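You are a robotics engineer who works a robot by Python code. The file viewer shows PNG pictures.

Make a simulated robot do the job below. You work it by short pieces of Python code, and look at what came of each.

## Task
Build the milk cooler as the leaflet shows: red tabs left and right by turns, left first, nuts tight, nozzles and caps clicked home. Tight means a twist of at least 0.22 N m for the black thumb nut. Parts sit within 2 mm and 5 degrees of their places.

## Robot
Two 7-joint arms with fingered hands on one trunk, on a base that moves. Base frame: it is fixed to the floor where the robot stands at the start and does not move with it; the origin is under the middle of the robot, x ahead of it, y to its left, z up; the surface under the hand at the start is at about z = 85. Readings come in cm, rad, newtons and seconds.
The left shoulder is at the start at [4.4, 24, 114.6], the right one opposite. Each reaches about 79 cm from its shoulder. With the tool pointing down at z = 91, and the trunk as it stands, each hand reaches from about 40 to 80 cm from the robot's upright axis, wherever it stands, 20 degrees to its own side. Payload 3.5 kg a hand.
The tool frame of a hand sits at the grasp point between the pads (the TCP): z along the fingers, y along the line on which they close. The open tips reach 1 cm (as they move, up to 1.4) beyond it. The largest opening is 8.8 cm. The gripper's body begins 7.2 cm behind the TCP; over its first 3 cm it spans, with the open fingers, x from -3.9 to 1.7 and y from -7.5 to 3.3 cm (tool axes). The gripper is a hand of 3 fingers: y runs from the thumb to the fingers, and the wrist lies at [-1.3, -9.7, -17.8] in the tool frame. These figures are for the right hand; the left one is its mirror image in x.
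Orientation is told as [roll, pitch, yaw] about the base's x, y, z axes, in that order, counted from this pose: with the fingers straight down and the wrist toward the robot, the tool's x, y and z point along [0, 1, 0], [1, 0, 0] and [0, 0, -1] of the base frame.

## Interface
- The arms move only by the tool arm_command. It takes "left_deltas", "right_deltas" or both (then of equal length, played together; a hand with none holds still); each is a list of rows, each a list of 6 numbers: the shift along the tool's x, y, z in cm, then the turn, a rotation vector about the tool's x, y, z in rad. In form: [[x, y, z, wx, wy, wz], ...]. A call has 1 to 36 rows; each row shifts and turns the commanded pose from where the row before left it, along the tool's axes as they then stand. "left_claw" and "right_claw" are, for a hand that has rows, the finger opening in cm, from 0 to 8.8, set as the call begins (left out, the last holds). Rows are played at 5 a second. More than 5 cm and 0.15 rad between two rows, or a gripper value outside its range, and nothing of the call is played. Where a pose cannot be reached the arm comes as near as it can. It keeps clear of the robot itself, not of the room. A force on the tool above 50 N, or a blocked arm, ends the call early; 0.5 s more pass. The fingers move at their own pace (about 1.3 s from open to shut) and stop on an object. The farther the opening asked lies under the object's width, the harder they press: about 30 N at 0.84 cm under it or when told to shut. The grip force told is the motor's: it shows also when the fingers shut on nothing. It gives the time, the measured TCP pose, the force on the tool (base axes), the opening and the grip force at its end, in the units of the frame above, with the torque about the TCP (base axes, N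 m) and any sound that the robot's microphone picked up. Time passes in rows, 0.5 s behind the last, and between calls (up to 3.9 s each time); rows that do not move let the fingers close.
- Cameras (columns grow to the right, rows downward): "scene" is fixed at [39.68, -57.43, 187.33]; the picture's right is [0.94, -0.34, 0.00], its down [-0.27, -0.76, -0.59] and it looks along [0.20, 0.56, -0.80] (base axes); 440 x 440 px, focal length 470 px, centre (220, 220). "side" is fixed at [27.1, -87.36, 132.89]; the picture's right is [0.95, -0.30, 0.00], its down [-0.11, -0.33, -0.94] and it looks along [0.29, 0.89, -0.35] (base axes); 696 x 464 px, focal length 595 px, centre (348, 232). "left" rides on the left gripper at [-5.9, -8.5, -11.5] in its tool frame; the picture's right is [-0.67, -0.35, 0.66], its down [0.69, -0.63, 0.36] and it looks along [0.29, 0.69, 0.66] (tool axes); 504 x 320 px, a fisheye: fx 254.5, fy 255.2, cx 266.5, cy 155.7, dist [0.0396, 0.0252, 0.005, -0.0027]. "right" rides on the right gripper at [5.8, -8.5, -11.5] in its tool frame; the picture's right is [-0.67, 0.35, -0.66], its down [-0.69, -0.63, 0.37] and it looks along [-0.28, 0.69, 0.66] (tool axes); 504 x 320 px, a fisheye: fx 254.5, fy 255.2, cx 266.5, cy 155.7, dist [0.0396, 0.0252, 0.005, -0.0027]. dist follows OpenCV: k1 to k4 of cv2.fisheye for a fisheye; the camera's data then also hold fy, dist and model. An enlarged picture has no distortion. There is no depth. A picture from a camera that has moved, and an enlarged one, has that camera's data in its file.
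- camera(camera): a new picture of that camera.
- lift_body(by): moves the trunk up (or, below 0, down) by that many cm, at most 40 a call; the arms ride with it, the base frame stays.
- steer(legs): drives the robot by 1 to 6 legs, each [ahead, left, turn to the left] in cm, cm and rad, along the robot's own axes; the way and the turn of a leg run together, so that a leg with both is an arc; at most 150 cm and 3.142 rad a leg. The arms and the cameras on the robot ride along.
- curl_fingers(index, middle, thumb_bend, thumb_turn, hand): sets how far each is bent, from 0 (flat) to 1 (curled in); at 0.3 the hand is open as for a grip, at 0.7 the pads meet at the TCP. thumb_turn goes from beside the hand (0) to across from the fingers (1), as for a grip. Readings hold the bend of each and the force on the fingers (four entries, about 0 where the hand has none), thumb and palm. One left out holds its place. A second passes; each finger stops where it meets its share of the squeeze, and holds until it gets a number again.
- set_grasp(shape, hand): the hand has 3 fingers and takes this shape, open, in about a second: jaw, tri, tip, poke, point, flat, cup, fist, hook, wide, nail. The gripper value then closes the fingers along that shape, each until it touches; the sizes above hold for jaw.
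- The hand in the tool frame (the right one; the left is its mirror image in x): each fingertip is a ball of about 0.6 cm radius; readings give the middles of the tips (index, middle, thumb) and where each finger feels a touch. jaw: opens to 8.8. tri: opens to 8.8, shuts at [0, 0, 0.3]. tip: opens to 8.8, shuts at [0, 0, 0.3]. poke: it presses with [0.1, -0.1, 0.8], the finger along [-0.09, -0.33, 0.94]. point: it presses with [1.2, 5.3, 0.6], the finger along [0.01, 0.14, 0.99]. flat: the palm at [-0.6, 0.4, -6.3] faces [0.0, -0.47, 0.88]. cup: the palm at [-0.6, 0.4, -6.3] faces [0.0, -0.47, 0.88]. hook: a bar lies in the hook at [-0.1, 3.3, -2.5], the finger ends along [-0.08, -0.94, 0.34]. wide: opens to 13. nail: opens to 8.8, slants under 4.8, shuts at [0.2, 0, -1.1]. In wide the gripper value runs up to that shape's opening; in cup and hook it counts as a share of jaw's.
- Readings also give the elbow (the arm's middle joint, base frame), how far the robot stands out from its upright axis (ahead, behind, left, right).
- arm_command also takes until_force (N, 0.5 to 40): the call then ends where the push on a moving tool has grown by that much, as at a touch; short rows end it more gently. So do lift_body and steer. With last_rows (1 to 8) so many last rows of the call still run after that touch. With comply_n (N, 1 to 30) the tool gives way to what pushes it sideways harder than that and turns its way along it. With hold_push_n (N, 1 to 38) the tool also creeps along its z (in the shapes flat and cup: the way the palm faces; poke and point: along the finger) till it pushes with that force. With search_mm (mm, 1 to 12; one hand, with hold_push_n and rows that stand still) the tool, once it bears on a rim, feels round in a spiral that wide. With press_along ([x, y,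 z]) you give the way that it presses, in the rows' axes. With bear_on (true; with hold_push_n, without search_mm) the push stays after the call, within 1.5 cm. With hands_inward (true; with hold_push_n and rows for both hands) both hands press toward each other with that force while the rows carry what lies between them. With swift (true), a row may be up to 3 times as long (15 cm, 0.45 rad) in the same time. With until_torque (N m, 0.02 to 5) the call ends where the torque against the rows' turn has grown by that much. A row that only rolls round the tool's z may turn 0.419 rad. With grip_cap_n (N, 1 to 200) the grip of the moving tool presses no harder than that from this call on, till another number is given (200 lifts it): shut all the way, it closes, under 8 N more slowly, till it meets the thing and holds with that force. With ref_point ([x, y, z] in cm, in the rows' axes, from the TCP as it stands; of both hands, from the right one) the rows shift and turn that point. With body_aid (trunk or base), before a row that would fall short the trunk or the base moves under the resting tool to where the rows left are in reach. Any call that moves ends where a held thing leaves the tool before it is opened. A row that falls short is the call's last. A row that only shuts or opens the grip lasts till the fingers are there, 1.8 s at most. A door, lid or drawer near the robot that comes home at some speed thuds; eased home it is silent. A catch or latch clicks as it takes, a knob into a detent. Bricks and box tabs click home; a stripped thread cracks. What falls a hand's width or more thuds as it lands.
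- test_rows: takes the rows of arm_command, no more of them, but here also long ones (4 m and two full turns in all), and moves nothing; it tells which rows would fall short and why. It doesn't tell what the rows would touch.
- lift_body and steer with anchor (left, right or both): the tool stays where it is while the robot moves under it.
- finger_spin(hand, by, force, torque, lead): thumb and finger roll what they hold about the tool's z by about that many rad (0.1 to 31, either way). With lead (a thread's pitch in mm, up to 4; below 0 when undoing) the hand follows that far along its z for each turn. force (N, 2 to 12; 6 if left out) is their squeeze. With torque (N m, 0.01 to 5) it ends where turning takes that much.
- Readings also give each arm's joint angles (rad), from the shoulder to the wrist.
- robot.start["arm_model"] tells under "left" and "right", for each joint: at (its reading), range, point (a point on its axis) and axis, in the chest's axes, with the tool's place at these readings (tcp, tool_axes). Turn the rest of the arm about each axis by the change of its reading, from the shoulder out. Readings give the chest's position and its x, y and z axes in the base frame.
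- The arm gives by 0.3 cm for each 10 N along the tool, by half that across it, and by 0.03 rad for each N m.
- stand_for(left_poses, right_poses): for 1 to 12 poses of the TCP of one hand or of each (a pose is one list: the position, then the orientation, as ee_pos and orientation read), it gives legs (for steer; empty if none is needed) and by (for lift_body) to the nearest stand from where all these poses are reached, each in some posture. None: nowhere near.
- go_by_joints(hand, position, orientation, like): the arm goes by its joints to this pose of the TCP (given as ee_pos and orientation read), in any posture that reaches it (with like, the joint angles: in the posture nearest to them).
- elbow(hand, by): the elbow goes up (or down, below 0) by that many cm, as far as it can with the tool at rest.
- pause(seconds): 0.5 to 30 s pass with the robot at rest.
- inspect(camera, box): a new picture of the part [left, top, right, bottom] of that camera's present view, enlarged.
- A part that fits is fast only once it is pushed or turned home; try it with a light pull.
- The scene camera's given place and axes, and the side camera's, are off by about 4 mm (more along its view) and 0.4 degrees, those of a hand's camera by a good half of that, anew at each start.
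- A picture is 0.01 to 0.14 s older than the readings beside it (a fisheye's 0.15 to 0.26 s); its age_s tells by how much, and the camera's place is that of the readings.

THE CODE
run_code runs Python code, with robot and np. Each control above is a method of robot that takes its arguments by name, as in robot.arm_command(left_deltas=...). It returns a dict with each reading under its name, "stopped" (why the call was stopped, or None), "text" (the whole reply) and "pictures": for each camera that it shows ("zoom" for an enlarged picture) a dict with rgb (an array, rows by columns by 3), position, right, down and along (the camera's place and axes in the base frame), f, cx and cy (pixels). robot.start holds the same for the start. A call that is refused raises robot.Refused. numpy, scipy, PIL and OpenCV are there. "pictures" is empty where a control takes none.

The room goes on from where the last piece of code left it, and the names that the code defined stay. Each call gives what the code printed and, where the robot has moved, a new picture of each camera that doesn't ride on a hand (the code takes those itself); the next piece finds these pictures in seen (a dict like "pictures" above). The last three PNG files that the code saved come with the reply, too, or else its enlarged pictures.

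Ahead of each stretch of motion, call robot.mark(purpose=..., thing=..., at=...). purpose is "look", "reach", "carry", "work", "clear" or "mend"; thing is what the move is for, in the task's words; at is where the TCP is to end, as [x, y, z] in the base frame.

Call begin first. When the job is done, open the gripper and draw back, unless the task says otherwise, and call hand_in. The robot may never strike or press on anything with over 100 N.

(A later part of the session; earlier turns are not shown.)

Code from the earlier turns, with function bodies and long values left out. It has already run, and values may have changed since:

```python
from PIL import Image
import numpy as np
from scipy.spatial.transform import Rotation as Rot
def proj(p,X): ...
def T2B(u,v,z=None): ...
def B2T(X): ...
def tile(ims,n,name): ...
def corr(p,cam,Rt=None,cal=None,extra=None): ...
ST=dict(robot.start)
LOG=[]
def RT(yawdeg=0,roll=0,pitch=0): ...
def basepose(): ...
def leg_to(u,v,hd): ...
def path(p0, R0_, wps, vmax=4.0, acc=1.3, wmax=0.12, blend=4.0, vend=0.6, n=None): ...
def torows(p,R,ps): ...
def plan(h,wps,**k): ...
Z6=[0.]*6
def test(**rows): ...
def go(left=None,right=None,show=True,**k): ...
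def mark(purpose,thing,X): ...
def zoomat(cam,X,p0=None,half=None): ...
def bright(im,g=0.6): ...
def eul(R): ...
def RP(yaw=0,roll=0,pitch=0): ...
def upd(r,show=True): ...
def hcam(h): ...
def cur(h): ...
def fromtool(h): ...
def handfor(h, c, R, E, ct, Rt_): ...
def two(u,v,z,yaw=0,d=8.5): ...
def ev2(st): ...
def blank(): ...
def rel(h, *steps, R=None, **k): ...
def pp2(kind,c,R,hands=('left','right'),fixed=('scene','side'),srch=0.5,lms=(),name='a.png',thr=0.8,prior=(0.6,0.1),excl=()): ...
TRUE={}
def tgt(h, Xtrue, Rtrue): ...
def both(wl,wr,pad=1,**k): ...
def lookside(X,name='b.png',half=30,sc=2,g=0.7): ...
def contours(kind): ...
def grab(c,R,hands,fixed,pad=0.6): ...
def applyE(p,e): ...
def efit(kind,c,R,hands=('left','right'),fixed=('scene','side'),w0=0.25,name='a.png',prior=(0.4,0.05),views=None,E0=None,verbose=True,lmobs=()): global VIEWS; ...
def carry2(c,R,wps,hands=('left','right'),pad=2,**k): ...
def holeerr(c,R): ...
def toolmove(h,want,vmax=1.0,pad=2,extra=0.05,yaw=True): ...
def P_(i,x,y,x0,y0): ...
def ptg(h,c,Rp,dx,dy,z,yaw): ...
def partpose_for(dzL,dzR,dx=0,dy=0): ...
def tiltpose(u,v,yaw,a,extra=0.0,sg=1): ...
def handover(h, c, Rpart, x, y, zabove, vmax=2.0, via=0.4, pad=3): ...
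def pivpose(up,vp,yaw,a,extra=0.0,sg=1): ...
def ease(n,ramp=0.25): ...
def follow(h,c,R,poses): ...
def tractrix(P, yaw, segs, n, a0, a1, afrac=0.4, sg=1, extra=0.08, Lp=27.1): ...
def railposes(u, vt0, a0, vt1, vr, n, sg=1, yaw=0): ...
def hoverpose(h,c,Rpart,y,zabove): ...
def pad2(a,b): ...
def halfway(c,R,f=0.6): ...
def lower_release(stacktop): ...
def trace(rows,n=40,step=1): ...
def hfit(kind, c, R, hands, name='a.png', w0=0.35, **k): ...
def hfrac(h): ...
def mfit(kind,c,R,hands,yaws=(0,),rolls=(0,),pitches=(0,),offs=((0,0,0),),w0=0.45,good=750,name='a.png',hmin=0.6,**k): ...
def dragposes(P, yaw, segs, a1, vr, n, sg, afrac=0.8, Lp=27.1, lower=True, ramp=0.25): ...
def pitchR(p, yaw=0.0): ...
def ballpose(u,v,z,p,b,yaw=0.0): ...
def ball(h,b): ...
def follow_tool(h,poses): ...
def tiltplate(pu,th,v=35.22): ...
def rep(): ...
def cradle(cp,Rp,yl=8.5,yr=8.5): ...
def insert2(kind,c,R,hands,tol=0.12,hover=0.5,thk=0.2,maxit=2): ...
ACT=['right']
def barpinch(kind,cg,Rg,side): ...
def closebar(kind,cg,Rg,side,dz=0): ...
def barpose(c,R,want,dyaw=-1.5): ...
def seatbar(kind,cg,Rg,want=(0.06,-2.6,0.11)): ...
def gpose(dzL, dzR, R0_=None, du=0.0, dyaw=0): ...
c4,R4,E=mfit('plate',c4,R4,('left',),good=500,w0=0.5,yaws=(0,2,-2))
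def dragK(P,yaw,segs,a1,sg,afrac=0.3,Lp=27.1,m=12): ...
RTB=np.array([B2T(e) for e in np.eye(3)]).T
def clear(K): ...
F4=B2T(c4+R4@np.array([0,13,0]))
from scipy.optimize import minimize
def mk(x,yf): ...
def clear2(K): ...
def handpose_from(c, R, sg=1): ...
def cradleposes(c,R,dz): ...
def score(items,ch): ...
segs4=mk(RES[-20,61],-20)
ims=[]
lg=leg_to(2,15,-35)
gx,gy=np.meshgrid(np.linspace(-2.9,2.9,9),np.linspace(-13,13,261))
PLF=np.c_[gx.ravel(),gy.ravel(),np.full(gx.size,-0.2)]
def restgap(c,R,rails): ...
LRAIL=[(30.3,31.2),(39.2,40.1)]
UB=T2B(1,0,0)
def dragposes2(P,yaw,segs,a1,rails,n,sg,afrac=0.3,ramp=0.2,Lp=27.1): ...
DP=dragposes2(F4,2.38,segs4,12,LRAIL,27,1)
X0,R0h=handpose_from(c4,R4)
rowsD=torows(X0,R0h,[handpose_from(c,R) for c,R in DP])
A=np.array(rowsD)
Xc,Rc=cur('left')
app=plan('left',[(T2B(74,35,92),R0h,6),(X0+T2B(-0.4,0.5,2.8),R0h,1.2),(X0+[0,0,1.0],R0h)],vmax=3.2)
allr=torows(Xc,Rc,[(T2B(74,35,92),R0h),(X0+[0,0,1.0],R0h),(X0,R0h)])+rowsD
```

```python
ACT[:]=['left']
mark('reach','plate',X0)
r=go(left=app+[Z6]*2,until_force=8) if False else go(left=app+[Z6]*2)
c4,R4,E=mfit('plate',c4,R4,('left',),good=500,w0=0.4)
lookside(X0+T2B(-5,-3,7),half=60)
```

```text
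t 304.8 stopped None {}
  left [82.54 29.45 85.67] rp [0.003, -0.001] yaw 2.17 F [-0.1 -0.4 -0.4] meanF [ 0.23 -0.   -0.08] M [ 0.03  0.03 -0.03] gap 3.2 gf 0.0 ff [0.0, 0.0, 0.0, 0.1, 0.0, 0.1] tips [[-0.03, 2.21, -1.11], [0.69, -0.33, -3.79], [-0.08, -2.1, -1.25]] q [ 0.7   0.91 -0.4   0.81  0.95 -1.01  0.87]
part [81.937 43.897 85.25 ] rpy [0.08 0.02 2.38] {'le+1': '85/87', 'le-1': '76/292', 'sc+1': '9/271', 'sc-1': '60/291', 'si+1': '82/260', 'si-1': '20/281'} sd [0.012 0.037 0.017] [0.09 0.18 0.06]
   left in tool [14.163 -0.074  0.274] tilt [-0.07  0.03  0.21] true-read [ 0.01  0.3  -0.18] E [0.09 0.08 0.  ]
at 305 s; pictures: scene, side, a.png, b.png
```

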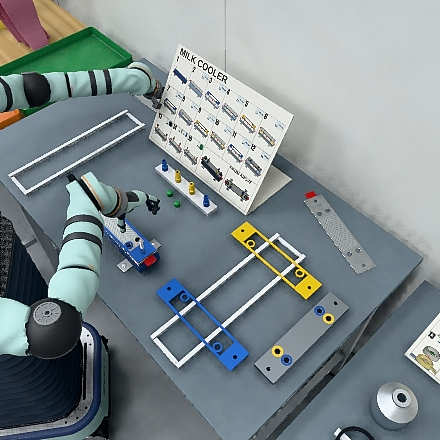

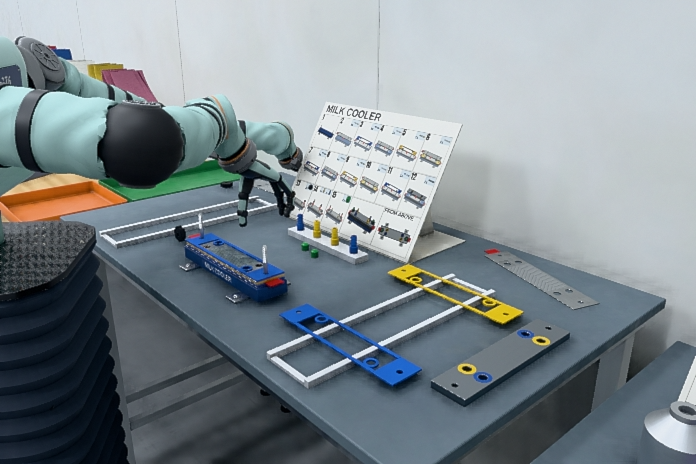

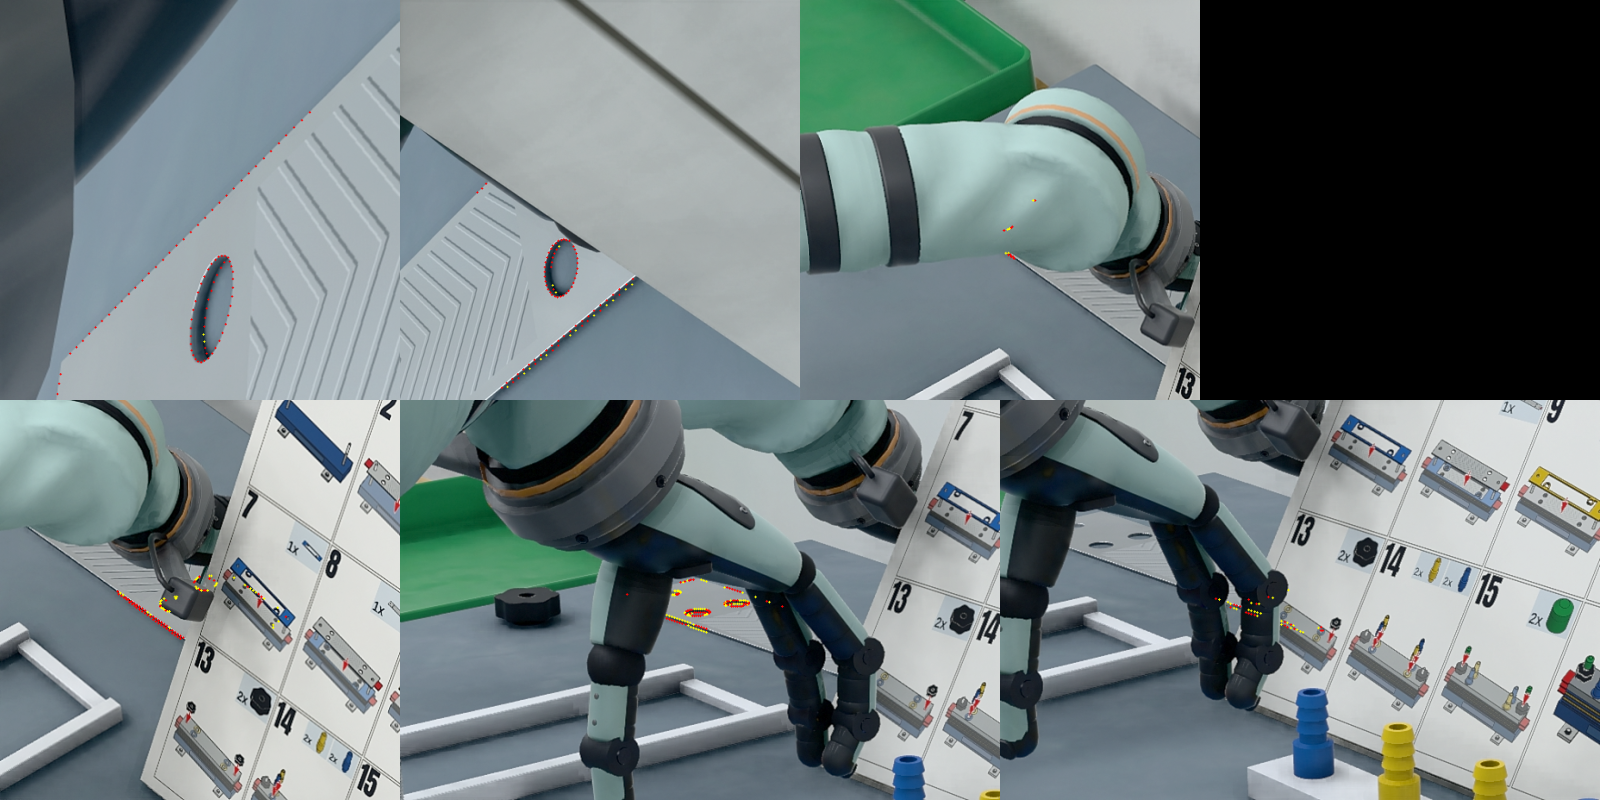

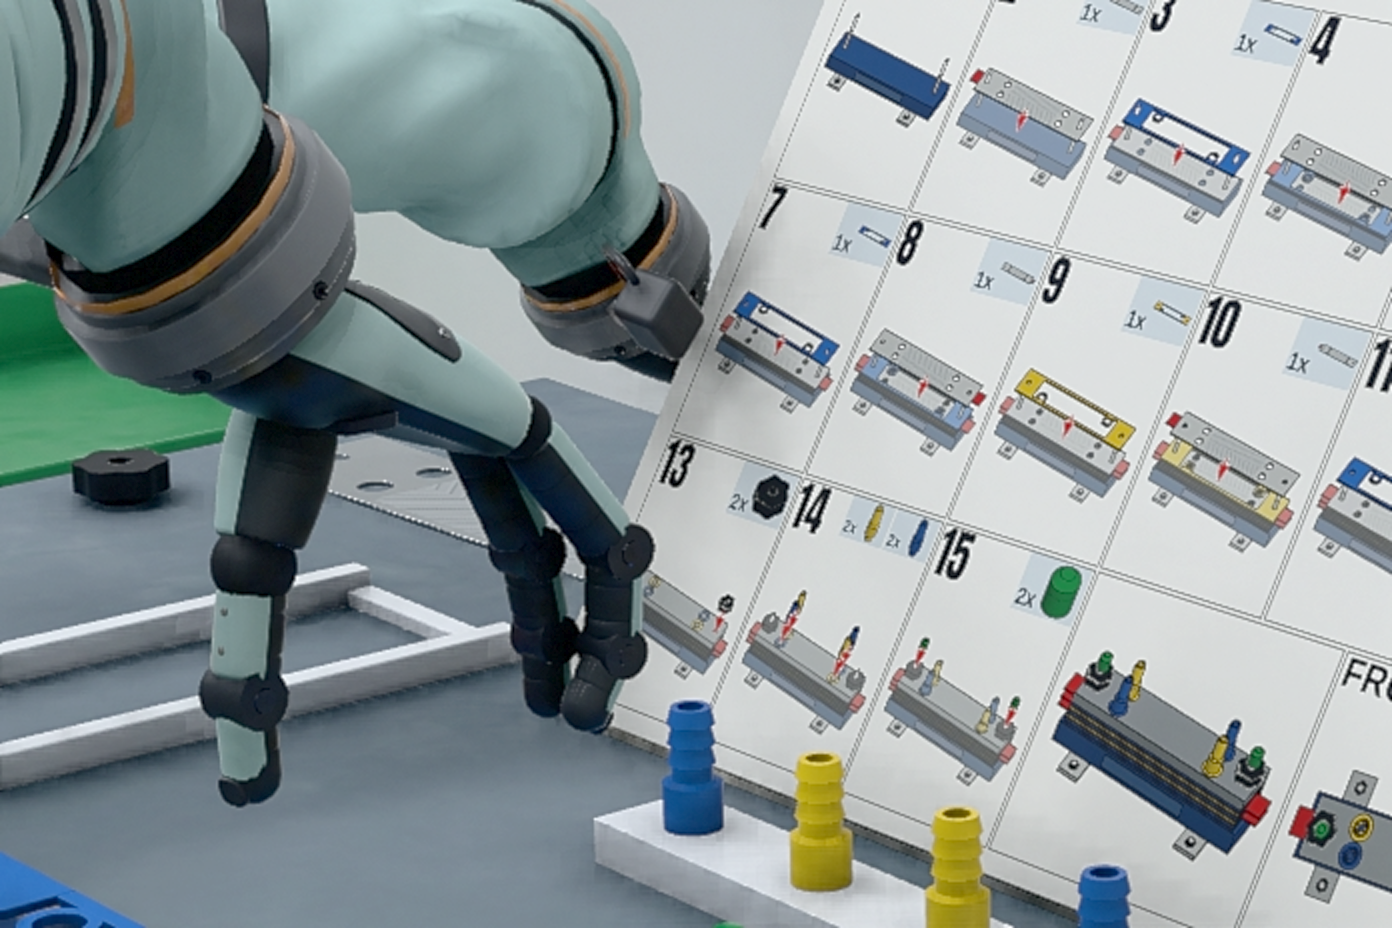

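```python
for r in LOG:
    if 200<r['time_s']<213 or 145<r['time_s']<150:
        h='left';print(r['time_s'],B2T(r[h+'_ee_pos']).round(2),'F',r[h+'_force'],r.get(h+'_mean force'),'gap',r[h+'_finger_gap'],'gf',r[h+'_gripper_force'],r.get(h+'_touch'),r[h+'_fingertips'][0],r[h+'_fingertips'][2],(r.get('stopped') or '')[:70])
```

```text
145.3 [40.01 53.85 85.31] F [-0.2, 0.0, -1.0] [-0.39, 0.04, 0.16] gap 3.19 gf 0.0 None [-0.05, 2.18, -0.99] [-0.06, -2.24, -1.19] 
146.7 [40.05 53.62 84.51] F [0.7, 0.2, 2.4] [0.25, 0.17, 2.84] gap 3.2 gf 0.0 [[-0.37, 1.95, -0.38], None, None] [-0.1, 2.21, -1.1] [-0.06, -2.24, -1.19] 
148.5 [40.02 53.61 84.49] F [-1.4, 0.7, 3.0] [-0.47, -0.17, 3.27] gap 2.38 gf 5.3 [[-0.04, 1.41, -0.57], None, [0.16, -1.35, -0.46]] [-0.21, 1.66, -1.02] [-0.18, -1.92, -1.16] 
149.4 [40.1  53.63 85.65] F [-0.4, 0.2, -0.8] [-0.42, -0.2, -0.95] gap 2.29 gf 5.0 [[0.1, 1.31, -0.58], None, [0.1, -1.39, -0.5]] [-0.17, 1.74, -0.97] [-0.23, -1.91, -1.11] 
201.4 [61.97 17.94 87.98] F [-0.6, 0.1, -0.5] [-0.14, 0.04, -0.22] gap 3.21 gf 0.1 None [-0.1, 2.23, -1.12] [-0.1, -2.21, -1.06] 
203.4 [62.3  17.72 85.32] F [0.9, 0.0, -0.2] None gap 3.21 gf 0.1 None [-0.1, 2.23, -1.12] [-0.1, -2.21, -1.06] 
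204.6 [62.23 17.68 84.52] F [1.2, -0.3, 4.6] [0.19, 0.12, 2.72] gap 3.23 gf 0.1 [[-0.45, 1.96, -0.56], None, [0.14, -2.02, -0.44]] [-0.1, 2.23, -1.12] [-0.17, -2.24, -1.21] 
205.7 [62.19 17.82 84.42] F [-1.8, -1.0, 3.0] [0.47, -0.05, 3.37] gap 2.38 gf 5.5 [[-0.01, 1.28, -0.57], None, [0.08, -1.5, -0.6]] [-0.19, 1.68, -1.1] [-0.07, -1.84, -1.12] 
210.5 [56.03 49.19 85.55] F [-0.6, 0.7, 1.3] None gap 2.18 gf 5.6 [[0.22, 1.28, -0.45], None, [0.15, -1.56, -0.48]] [-0.23, 1.71, -0.99] [-0.25, -1.96, -1.15] 
212.6 [56.08 49.19 85.53] F [0.4, 0.5, -0.2] [-0.07, 0.26, 0.26] gap 4.37 gf 0.1 None [0.03, 2.95, -0.99] [0.0, -2.9, -1.09]
at 305 s; pictures: none, as the robot has not moved
```

```python
def tabpinch(h,dx=0,dy=0,dz=0.9):
    r=go(**{h:[[dx*0.6,dy*0.6,dz*0.35,0,0,0],[dx*0.4,dy*0.4,dz*0.25,0,0,0],Z6]},show=False)
    r=go(**{h:[[0,0,dz*0.25,0,0,0],[0,0,dz*0.15,0,0,0],Z6,Z6]},hold_push_n=3)
    r=go(**{h:[Z6]*3,h+'_claw':0},grip_cap_n=5.5,hold_push_n=3)
    t=r.get(h+'_touch')
    return bool(t and t[0] and t[2] and 2.1<r[h+'_finger_gap']<2.6)
ok=tabpinch('left',0.2,-0.1,1.0)
print(ok)
if ok:
    X,Rh=cur('left');TRUE['left']=(X+T2B(0,0.25,0),Rh)
    DP=dragposes2(B2T(c4+R4@np.array([0,13,0])),eul(R4)[2],segs4,12,LRAIL,27,1)
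    rows=follow('left',c4,R4,DP)
    mark('carry','plate',handpose_from(*DP[-1])[0])
    r=go(left=rows)
    c4,R4,E=mfit('plate',DP[-1][0],DP[-1][1],('left',),good=500,w0=0.6,yaws=(0,2,-2,4,-4),offs=((0,0,0),(0.8,0,0),(-0.8,0,0),(0,0.8,0),(0,-0.8,0)))
```

```text
t 306.9 stopped None {'left_touch': [[-0.35, 1.9, -0.53], None, None]}
  left [82.38 29.79 84.5 ] rp [0.001, -0.002] yaw 2.17 F [ 0.8 -0.8  2.3] meanF [ 0.52 -0.08  2.55] M [-0.   -0.05  0.  ] gap 3.21 gf 0.1 ff [2.7, 0.0, 0.1, 0.0, 0.0, 0.0] tips [[-0.03, 2.21, -1.11], [0.69, -0.33, -3.79], [-0.08, -2.1, -1.25]] q [ 0.7   0.9  -0.4   0.78  0.94 -0.97  0.84]
t 308.6 stopped None {'left_touch': [[-0.18, 1.62, -0.56], None, [0.26, -1.28, -0.52]]}
  left [82.43 29.79 84.5 ] rp [0.001, -0.002] yaw 2.17 F [1.4 0.4 4. ] meanF [ 0.37 -0.11  3.2 ] M [ 0.01 -0.1  -0.02] gap 2.55 gf 5.7 ff [6.9, 0.1, 0.1, 0.0, 3.1, 0.1] tips [[-0.13, 1.99, -1.09], [0.66, -0.26, -4.42], [-0.15, -1.7, -1.22]] q [ 0.7   0.9  -0.4   0.78  0.94 -0.97  0.84]
True
end [ 65.29  47.42 -20.  ] centre [60.89 35.31 86.45] path 87.7
t 311.8 stopped stopped in row 14 (left hand): the held thing left the tool; the commanded pose is now the measured one {}
  left [51.86 38.43 90.23] rp [-0.206, -0.004] yaw -61.60 F [-0.1 -0.1  0.5] meanF None M [ 0.01 -0.    0.02] gap 1.37 gf 0.1 ff [0.0, 0.0, 0.1, 0.0, 0.0, 0.0] tips [[-0.21, 1.23, -0.98], [0.77, -0.32, -4.02], [-0.26, -1.17, -1.26]] q [-0.62  1.19  0.38  1.85  2.14 -1.09 -0.42]
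part [60.115 35.462 86.663] rpy [ -1.47   1.55 -23.04] {'le+1': '37/250', 'le-1': '7/258', 'sc+1': '18/236', 'sc-1': '8/255', 'si+1': '21/222', 'si-1': '32/245'} sd [0.018 0.039 0.02 ] [0.05 0.28 0.1 ]
   left in tool [6.766 7.013 2.172] tilt [ 7.9  -5.52 38.22] true-read [-0.53  0.27 -0.1 ] E [-0.14  0.04 -0.02]
at 312 s; pictures: scene, side, a.png
```

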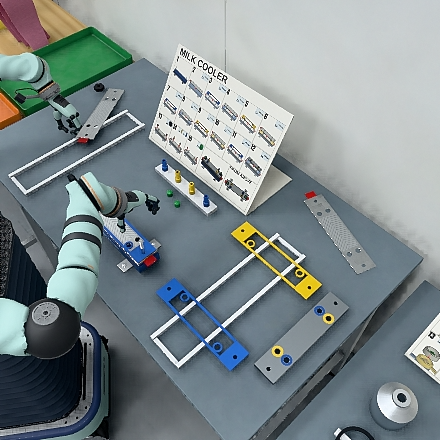

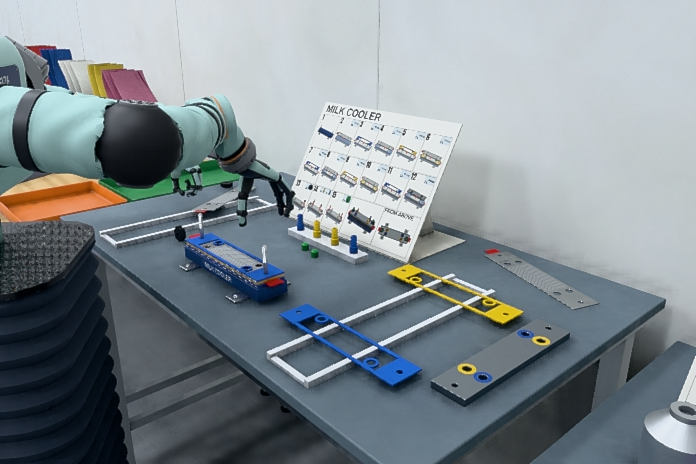

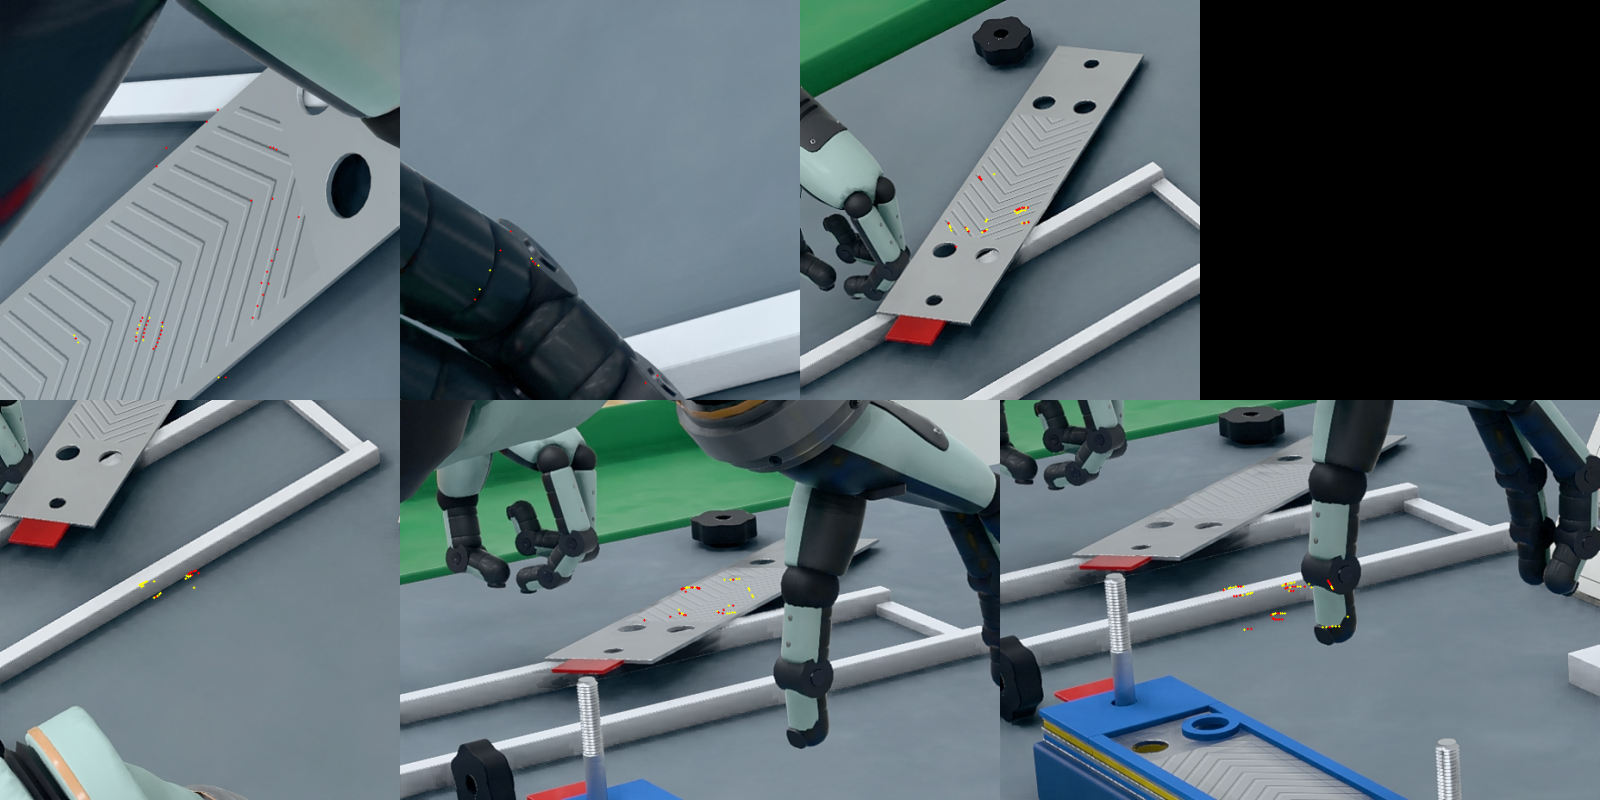

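```python
best=None
pz=zoomat('scene',T2B(67,46,86),half=40);q=corr(pz,'scene');Image.fromarray(bright(pz['rgb'],0.8)).resize((1320,1320),Image.BICUBIC).save('b.png')
c0=T2B(67.2,46.2,85.95);Rr=RP(-55,0,0)@Rot.from_euler('x',-3.2,degrees=True).as_matrix()
c4,R4,E=mfit('plate',c0,Rr,('left',),good=520,w0=0.6,yaws=(0,3,-3),offs=((0,0,0),(0.9,0,0),(-0.9,0,0),(0,0.9,0),(0,-0.9,0),(0.9,0.9,0),(-0.9,-0.9,0),(0.9,-0.9,0),(-0.9,0.9,0)),pitches=(0,4))
print(eul(R4))
for y in(-15,-13,-11.5,-10,-8.5,-5,0,8.5,13): print(y,[B2T(c4+R4@np.array([x,y,-0.2])).round(2).tolist() for x in(-2.9,2.9)])
```

```text
part [65.972 45.129 86.059] rpy [ -2.66  -4.04 -57.1 ] {'le+1': '63/85', 'le-1': '141/289', 'sc+1': '140/270', 'sc-1': '147/290', 'si+1': '71/248', 'si-1': '192/272'} sd [0.007 0.017 0.009] [0.05 0.08 0.04]
   left in tool [16.424  0.879  0.717] tilt [ 9.1  -4.56  3.65] true-read [-0.34 -0.08 -0.13] E [ 0.08 -0.32 -0.07]
[ -2.6619622   -4.04156482 -57.10271426]
-15 [[51.79, 39.44, 86.35], [54.93, 34.59, 86.76]]
-13 [[53.47, 40.52, 86.26], [56.62, 35.67, 86.67]]
-11.5 [[54.73, 41.33, 86.19], [57.88, 36.48, 86.6]]
-10 [[56.0, 42.14, 86.12], [59.14, 37.29, 86.53]]
-8.5 [[57.26, 42.95, 86.05], [60.4, 38.09, 86.46]]
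-5 [[60.2, 44.84, 85.89], [63.34, 39.98, 86.3]]
0 [[64.4, 47.54, 85.66], [67.54, 42.68, 86.06]]
8.5 [[71.54, 52.13, 85.26], [74.69, 47.27, 85.67]]
13 [[75.33, 54.56, 85.05], [78.47, 49.7, 85.46]]
at 312 s; pictures: b.png, a.png
```

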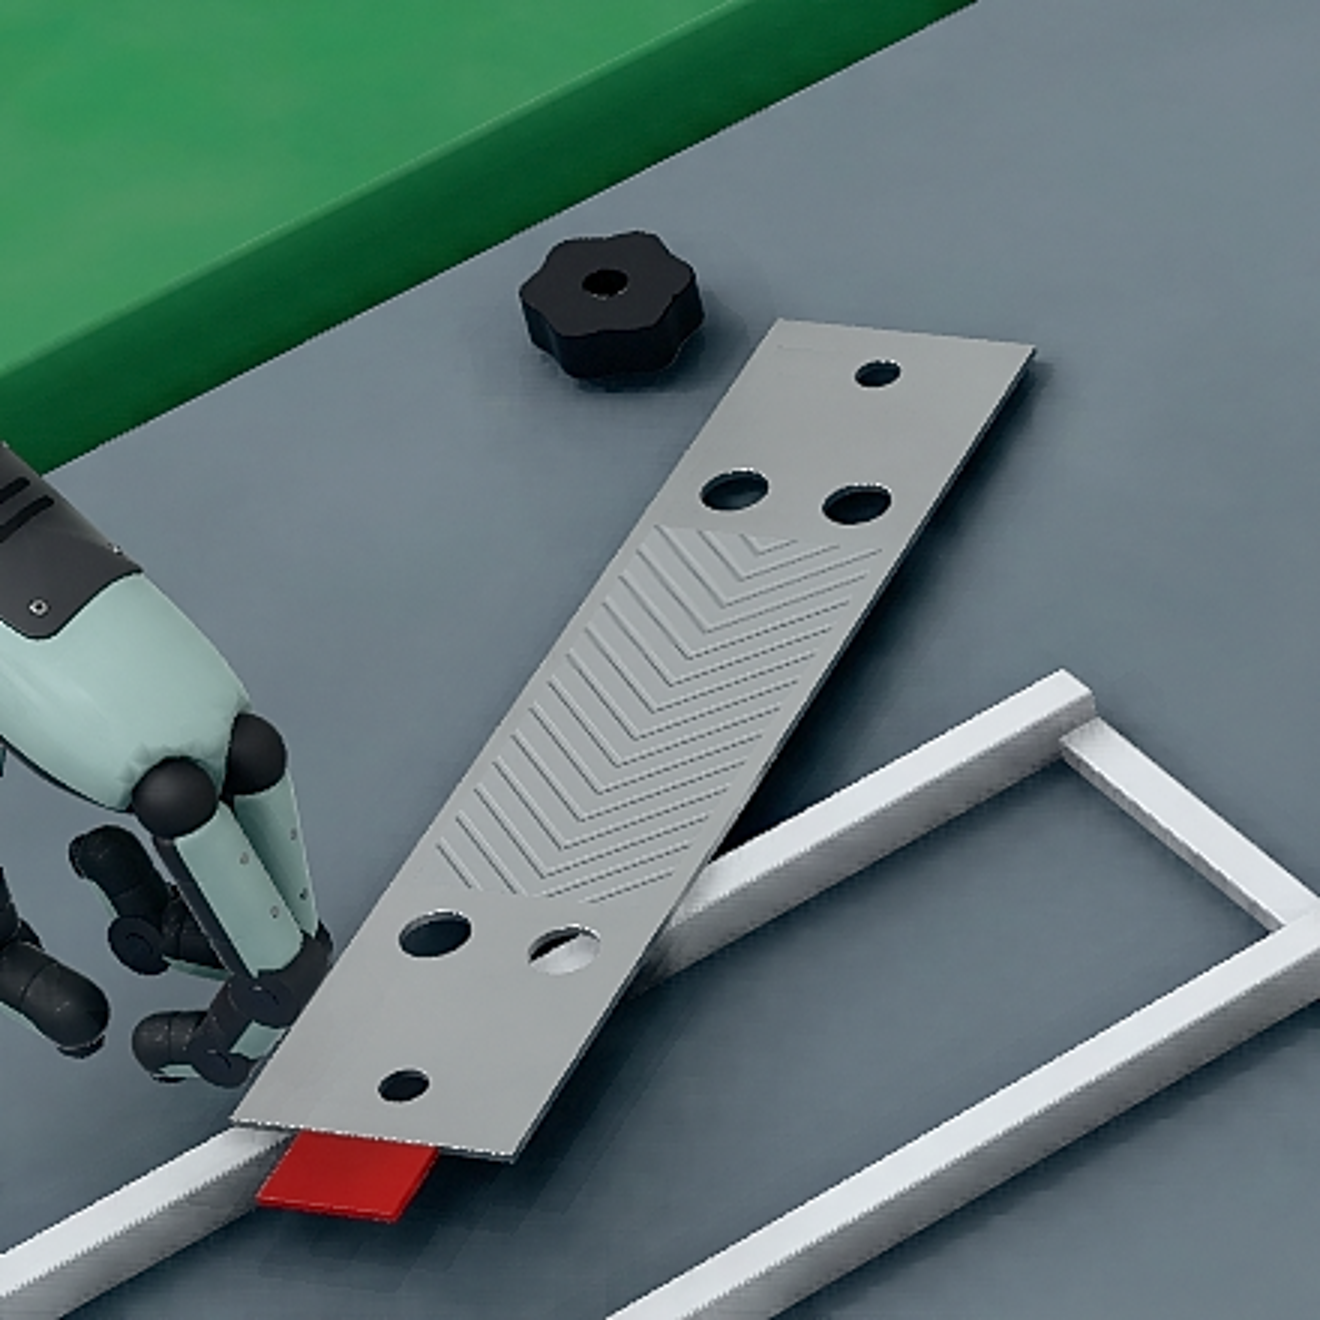

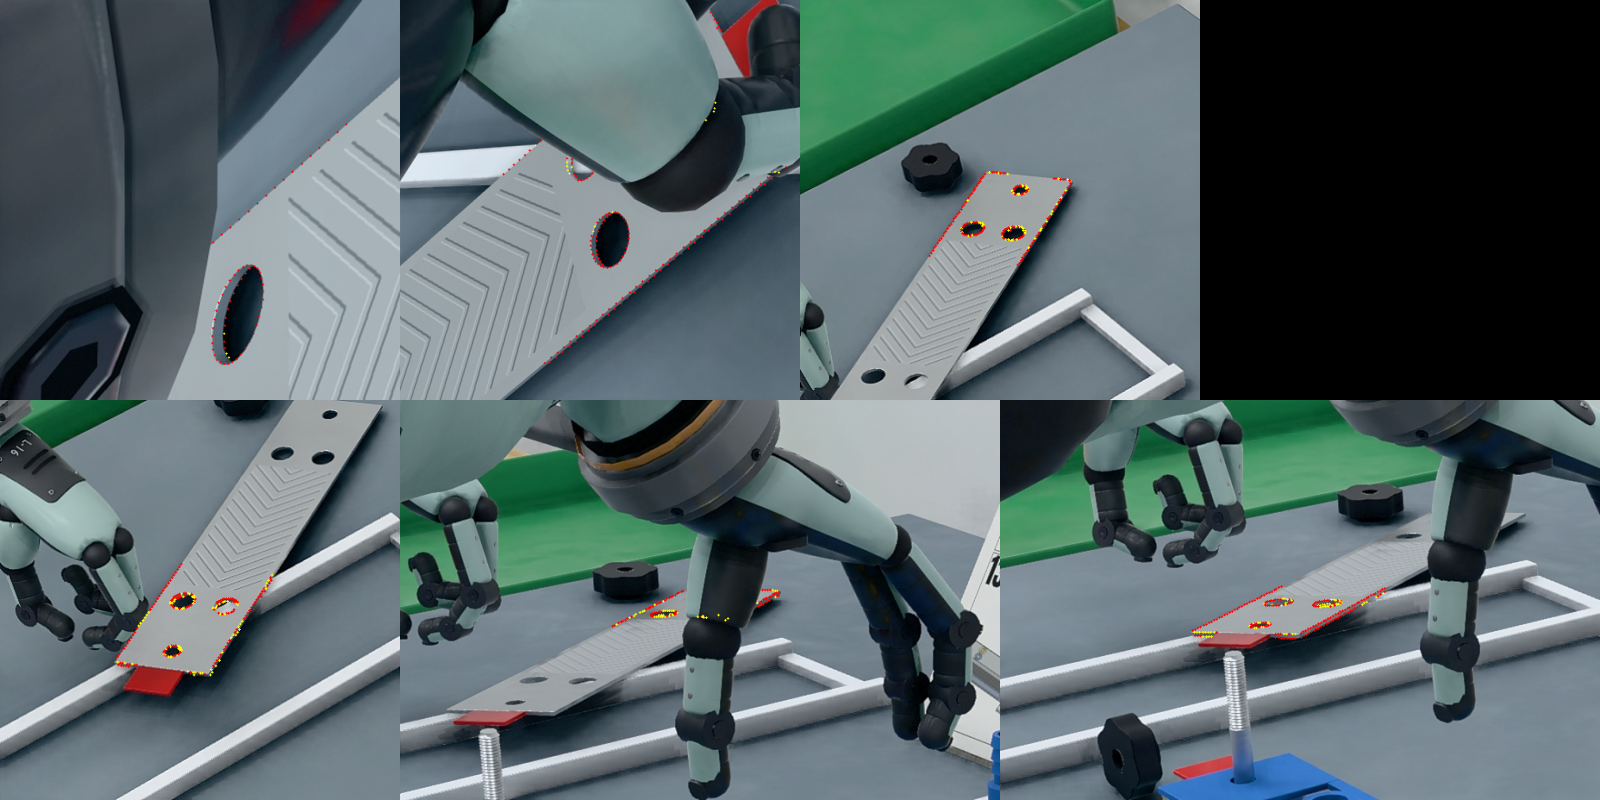

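```python
F4=B2T(c4+R4@np.array([0,13,0]));y0=eul(R4)[2];print(F4)
def mk2(x,yf): return [(x[0],x[1]),(x[2],x[3]),(x[4],yf-y0-x[1]-x[3])]
def cost(x):
    K,Q,tot=dragK(F4,y0,mk2(x,-20),12,1,m=6,afrac=0.01);n2,rk,n1=clear2(K[1:]);c=B2T(K[-1][0])
    return tot+30*max(0,0.9-n2)+60*max(0,0.1-rk)+8*abs(c[1]-35.5)+8*max(0,c[0]-61)+2*max(0,-66-Q[:,2].min())
r=minimize(cost,[4,-9,10,0,-2],method='Powell',options=dict(maxfev=1200,xtol=0.05,ftol=1e-4))
segs4=mk2(r.x,-20);K,Q,tot=dragK(F4,y0,segs4,12,1,afrac=0.01)
print(np.round(segs4,1).tolist(),'end',Q[-1].round(1),'c',B2T(K[-1][0]).round(1),'len',round(tot),np.round(clear2(K[1:]),2))
YG=-10.2
def cradle_hand(c,R,y=YG,z=-1.95):
    return c+R@np.array([0,y,z]),R@RP(0,0,0).T@RT(0)
Rh=RP(y0,0,eul(R4)[1])@RP(0,0,0).T@RT(0)
Xh=c4+R4@np.array([0,YG,0])-Rh@np.array([0,0,0.6])
Xc,Rc=cur('left')
print(B2T(Xh))
allr=torows(Xc,Rc,[(Xh,Rh),(Xh-[0,0,2],Rh)]+[cradle_hand(c,R) for c,R in K[1::3]+[K[-1]]]+[cradle_hand(T2B(61,35.4,86.8),RP(-20,0,0))])
test(left=allr)
print([B2T(cradle_hand(c,R)[0]).round(1).tolist() for c,R in K[1::3]])
```

```text
[76.89841526 52.14623293 85.45656026]
[[4.4, -8.9], [9.9, 0.3], [-2.0, 45.7]] end [ 65.3  47.4 -20. ] c [61.  35.5 88. ] len 38 [1.07 0.14 1.91]
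[57.37544309 39.6583763  87.12987305]
test: every row is in reach
[[57.0, 39.7, 88.2], [55.6, 39.9, 88.2], [54.2, 40.1, 88.2], [52.8, 40.4, 88.2], [51.2, 40.3, 88.2], [48.9, 39.3, 88.2], [46.7, 38.2, 88.2], [44.4, 37.2, 88.2], [43.8, 35.2, 88.2], [46.8, 31.7, 88.2], [50.4, 28.8, 88.2], [54.5, 26.7, 88.2]]
at 312 s; pictures: scene, side
```

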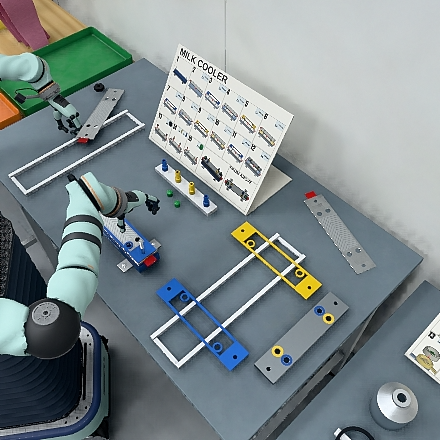

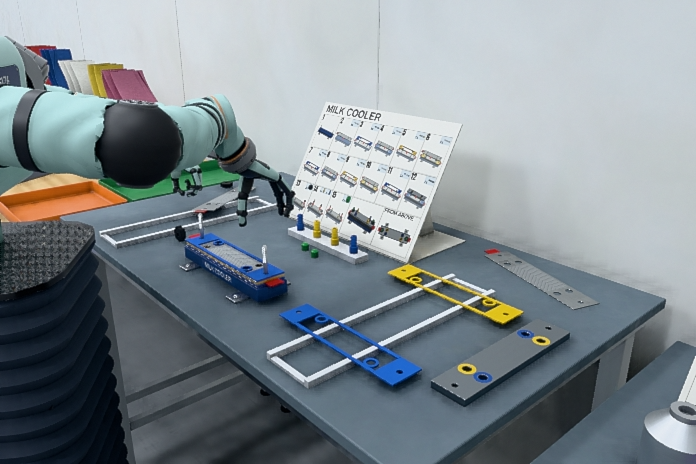

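```python
Xh=c4+R4@np.array([0,YG,0])-Rh@np.array([0,0,1.0])
mark('mend','plate',Xh-[0,0,2.1])
Xc,Rc=cur('left')
rows=plan('left',[(np.r_[(0.25*Xc+0.75*Xh)[:2],89.3],Rh,1.5),(Xh,Rh)],vmax=1.5,acc=0.7)+[Z6]*2
print(len(rows))
r=go(left=rows,left_claw=5.95,grip_cap_n=10)
c4,R4,E=mfit('plate',c4,R4,('left',),good=600,w0=0.4)
Xt,Rt_=TRUE['left'];print(Rt_.T@(c4+R4@np.array([0,YG,0])-Xt))
```

```text
8
t 314.5 stopped None {}
  left [57.06 39.69 87.51] rp [-0.003, -0.068] yaw -57.25 F [ 0.4 -1.1  0.3] meanF [ 0.36  0.18 -0.02] M [ 0.03 -0.01 -0.01] gap 5.9 gf 0.0 ff [0.0, 0.0, 0.0, 0.0, 0.1, 0.0] tips [[-0.03, 3.55, -0.43], [0.7, -0.29, -3.92], [0.07, -3.64, -0.49]] q [-0.5   1.1   0.31  1.76  1.88 -0.93 -0.5 ]
part [65.977 45.133 86.058] rpy [ -2.67  -4.02 -57.12] {'le+1': '104/106', 'le-1': '132/291', 'sc+1': '140/270', 'sc-1': '127/290', 'si+1': '73/248', 'si-1': '192/272'} sd [0.007 0.017 0.01 ] [0.05 0.07 0.04]
   left in tool [10.532  0.057  1.393] tilt [-2.39 -0.14  0.26] true-read [-0.03 -0.1  -0.02] E [-0.09 -0.1   0.12]
[0.34113476 0.10256254 0.9667382 ]
at 314 s; pictures: scene, side, a.png
```

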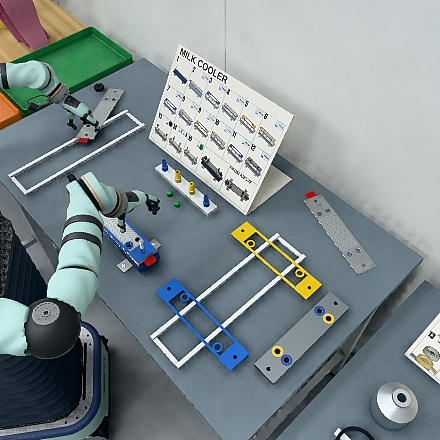

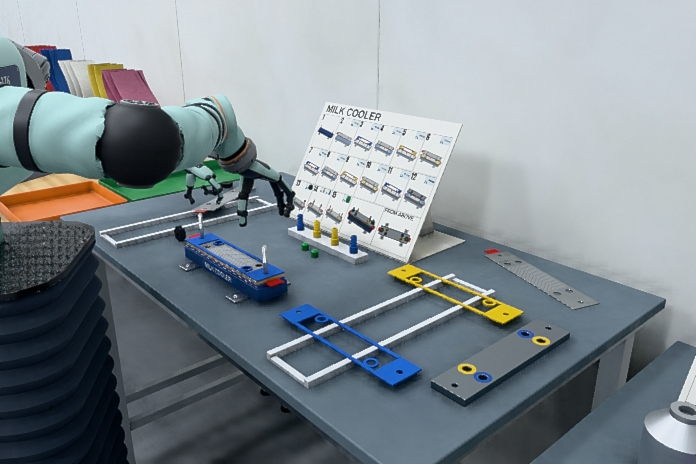

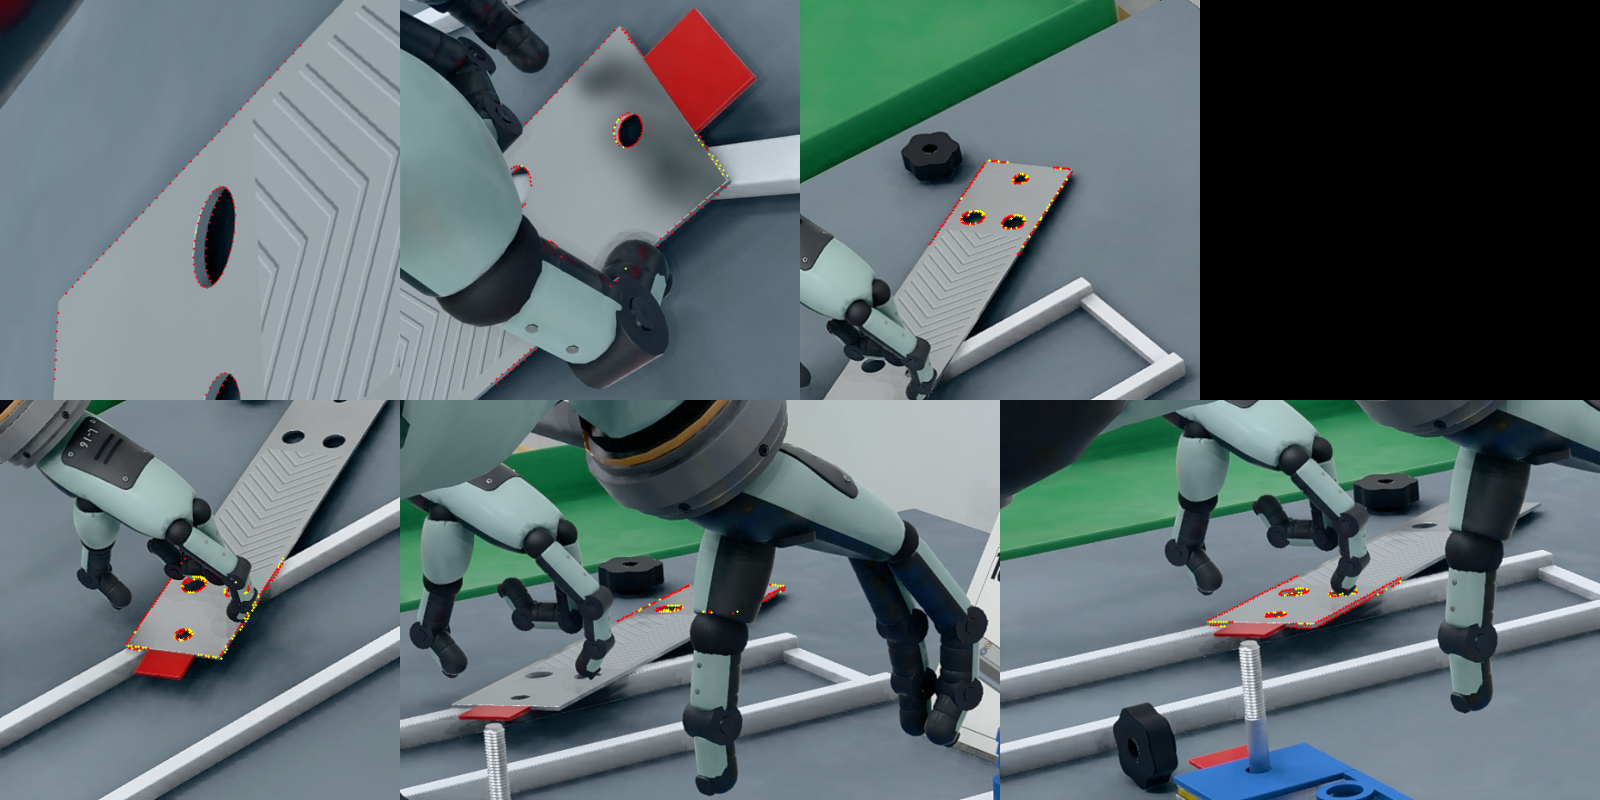

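```python
X,Rh=cur('left');d=np.array([0.30,0.10,0.967+0.98])
rows=torows(X,Rh,path(X,Rh,[(X+Rh@(d*[1,1,0.3]),None,0.5),(X+Rh@d,None)],vmax=1.0))+[Z6]
r=go(left=rows,until_force=4)
if not r['stopped']:
    dn=[[0,0,0.12,0,0,0],[0,0,0.18,0,0,0],Z6]
    r=go(left=dn,left_claw=4.0,grip_cap_n=7)
    c4,R4,E=mfit('plate',c4,R4,('left',),good=600,w0=0.4,pitches=(0,3))
    Xt,Rt_=TRUE['left'];print(Rt_.T@(c4+R4@np.array([0,YG,0])-Xt))
```

```text
t 315.6 stopped None {'left_touch': [None, None, [0.32, -3.59, 0.34]]}
  left [57.38 39.82 85.55] rp [-0.003, -0.068] yaw -57.25 F [-0.3 -0.1  0.6] meanF None M [0.04 0.04 0.02] gap 5.9 gf 0.1 ff [0.0, 0.0, 0.1, 0.1, 1.1, 0.1] tips [[-0.03, 3.55, -0.43], [0.7, -0.29, -3.92], [0.07, -3.64, -0.49]] q [-0.45  1.07  0.27  1.7   1.87 -0.93 -0.54]
t 316.7 stopped None {'left_touch': [[-0.2, 2.66, -1.19], None, [0.18, -3.06, -0.96]]}
  left [57.59 39.7  85.31] rp [-0.004, -0.066] yaw -57.19 F [-0.2  0.5 -0.9] meanF None M [-0.03 -0.01  0.01] gap 5.5 gf 7.2 ff [0.7, 0.0, 0.1, 0.0, 1.4, 0.1] tips [[-0.04, 2.81, -0.7], [0.69, -0.35, -4.34], [0.02, -2.91, -0.78]] q [-0.45  1.06  0.26  1.7   1.86 -0.92 -0.55]
part [65.839 45.309 86.148] rpy [-3.990e+00 -2.000e-02 -5.835e+01] {'le+1': '97/105', 'le-1': '129/285', 'sc+1': '153/269', 'sc-1': '71/290', 'si+1': '71/248', 'si-1': '111/274'} sd [0.008 0.019 0.011] [0.06 0.08 0.04]
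   left in tool [10.124 -0.222 -1.014] tilt [-3.82  3.82 -1.13] true-read [-0.11 -0.12 -0.11] E [ 0.09 -0.2   0.07]
[-0.05197904 -0.37723377 -1.69072792]
at 317 s; pictures: scene, side, a.png
```

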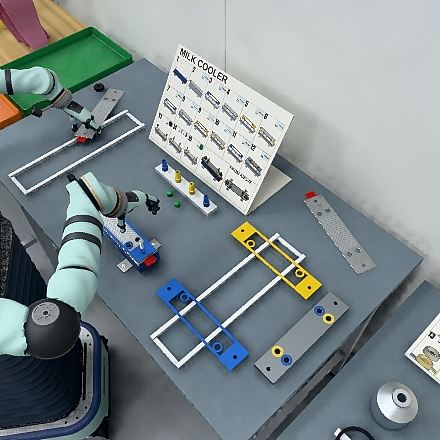

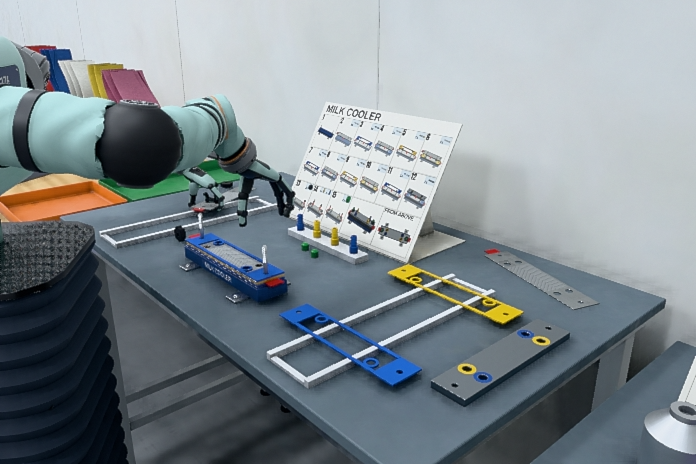

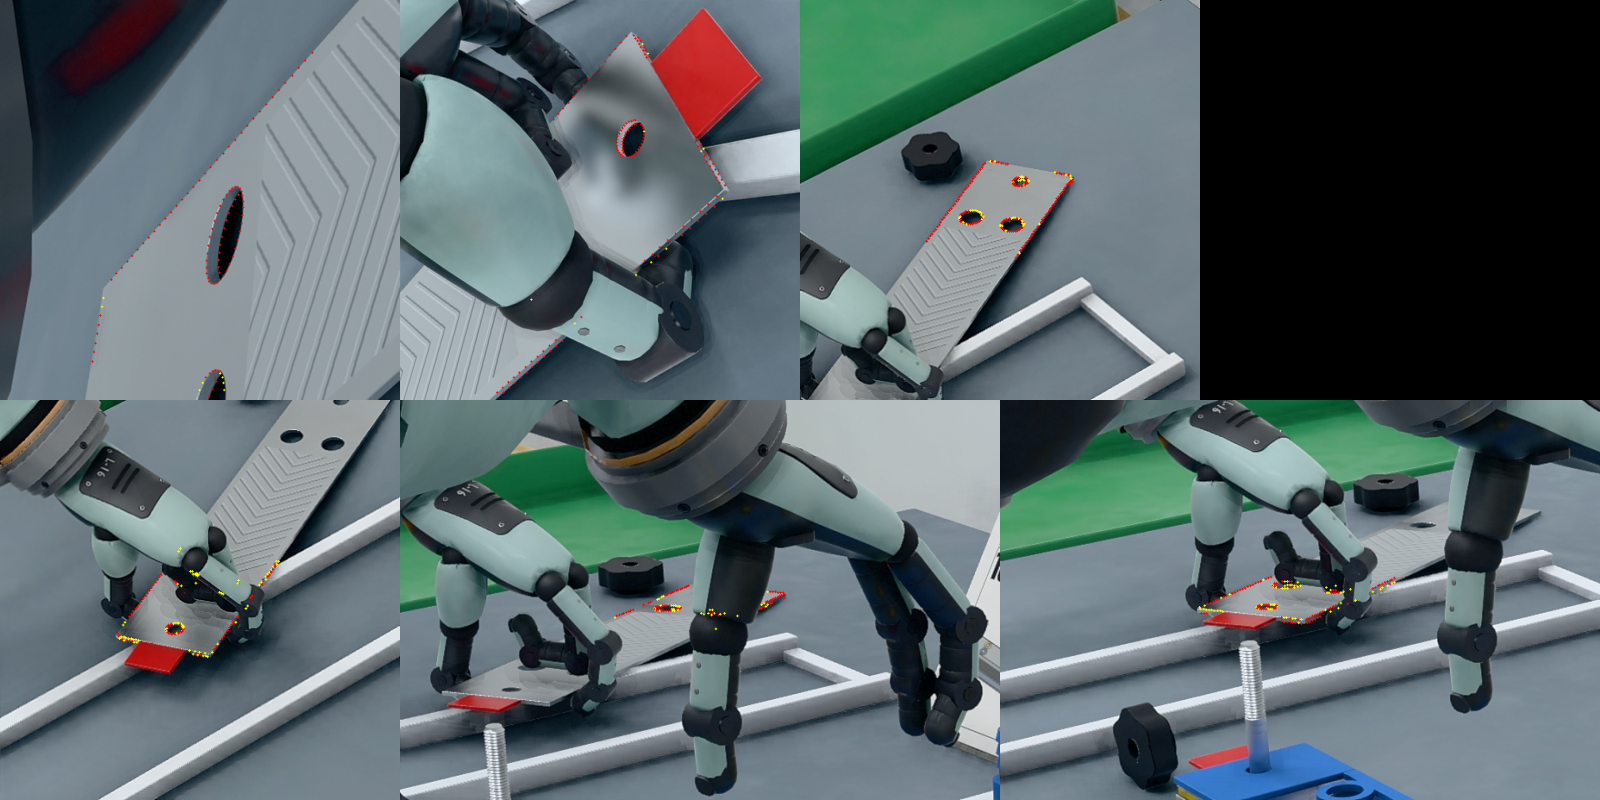

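```python
F4=B2T(c4+R4@np.array([0,13,0]));y0=eul(R4)[2];print(F4,y0)
ca,Ra=pivpose(F4[0],F4[1],y0+0.6,8.0,0.0,1)
Xa,Rha=cradle_hand(ca,Ra)
X,Rh=cur('left');off=TRUE['left'][0]-X
rows=[Z6]+torows(X,Rh,path(X,Rh,[(Xa-off,Rha)],vmax=0.6,acc=0.4))+[Z6]*2
print(len(rows),B2T(Xa))
mark('carry','plate',T2B(57.4,25.8,85))
r=go(left=rows,left_claw=2.9,grip_cap_n=10)
c4,R4,E=mfit('plate',ca,Ra,('left',),good=600,w0=0.45,pitches=(0,3,-3))
Xt,Rt_=TRUE['left'];print(Rt_.T@(c4+R4@np.array([0,YG,0])-Xt),B2T(c4+R4@np.array([0,13,0])))
```

```text
[76.87890874 52.11341897 85.2444672 ] -58.35049754589177
6 [57.21934467 39.7093965  86.54779321]
t 318.4 stopped None {'left_touch': [[-0.12, 2.7, -1.71], [0.85, 1.98, -1.9], [0.03, -2.95, -2.14]]}
  left [57.28 39.8  86.68] rp [-0.13, -0.004] yaw -57.48 F [-0.7  0.1 -1.5] meanF [-0.12 -0.33 -1.07] M [-0.02 -0.04 -0.04] gap 2.53 gf 2.0 ff [4.0, 3.3, 0.0, 0.1, 3.7, 0.1] tips [[-0.11, 1.96, -1.04], [0.77, -0.28, -4.9], [-0.11, -1.92, -1.23]] q [-0.41  1.16  0.24  1.63  2.04 -1.06 -0.48]
part [65.93  45.454 87.288] rpy [ -8.43   2.82 -59.11] {'le+1': '98/112', 'le-1': '124/287', 'sc+1': '149/269', 'sc-1': '68/289', 'si+1': '64/242', 'si-1': '101/264'} sd [0.008 0.019 0.01 ] [0.06 0.08 0.04]
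   left in tool [10.217 -0.139 -2.082] tilt [-0.87  3.17 -1.09] true-read [-0.06 -0.04 -0.11] E [ 0.03 -0.06 -0.02]
[ 0.01960682 -0.32391918 -2.23706249] [76.91644929 52.1369251  85.38417764]
at 318 s; pictures: scene, side, a.png
```

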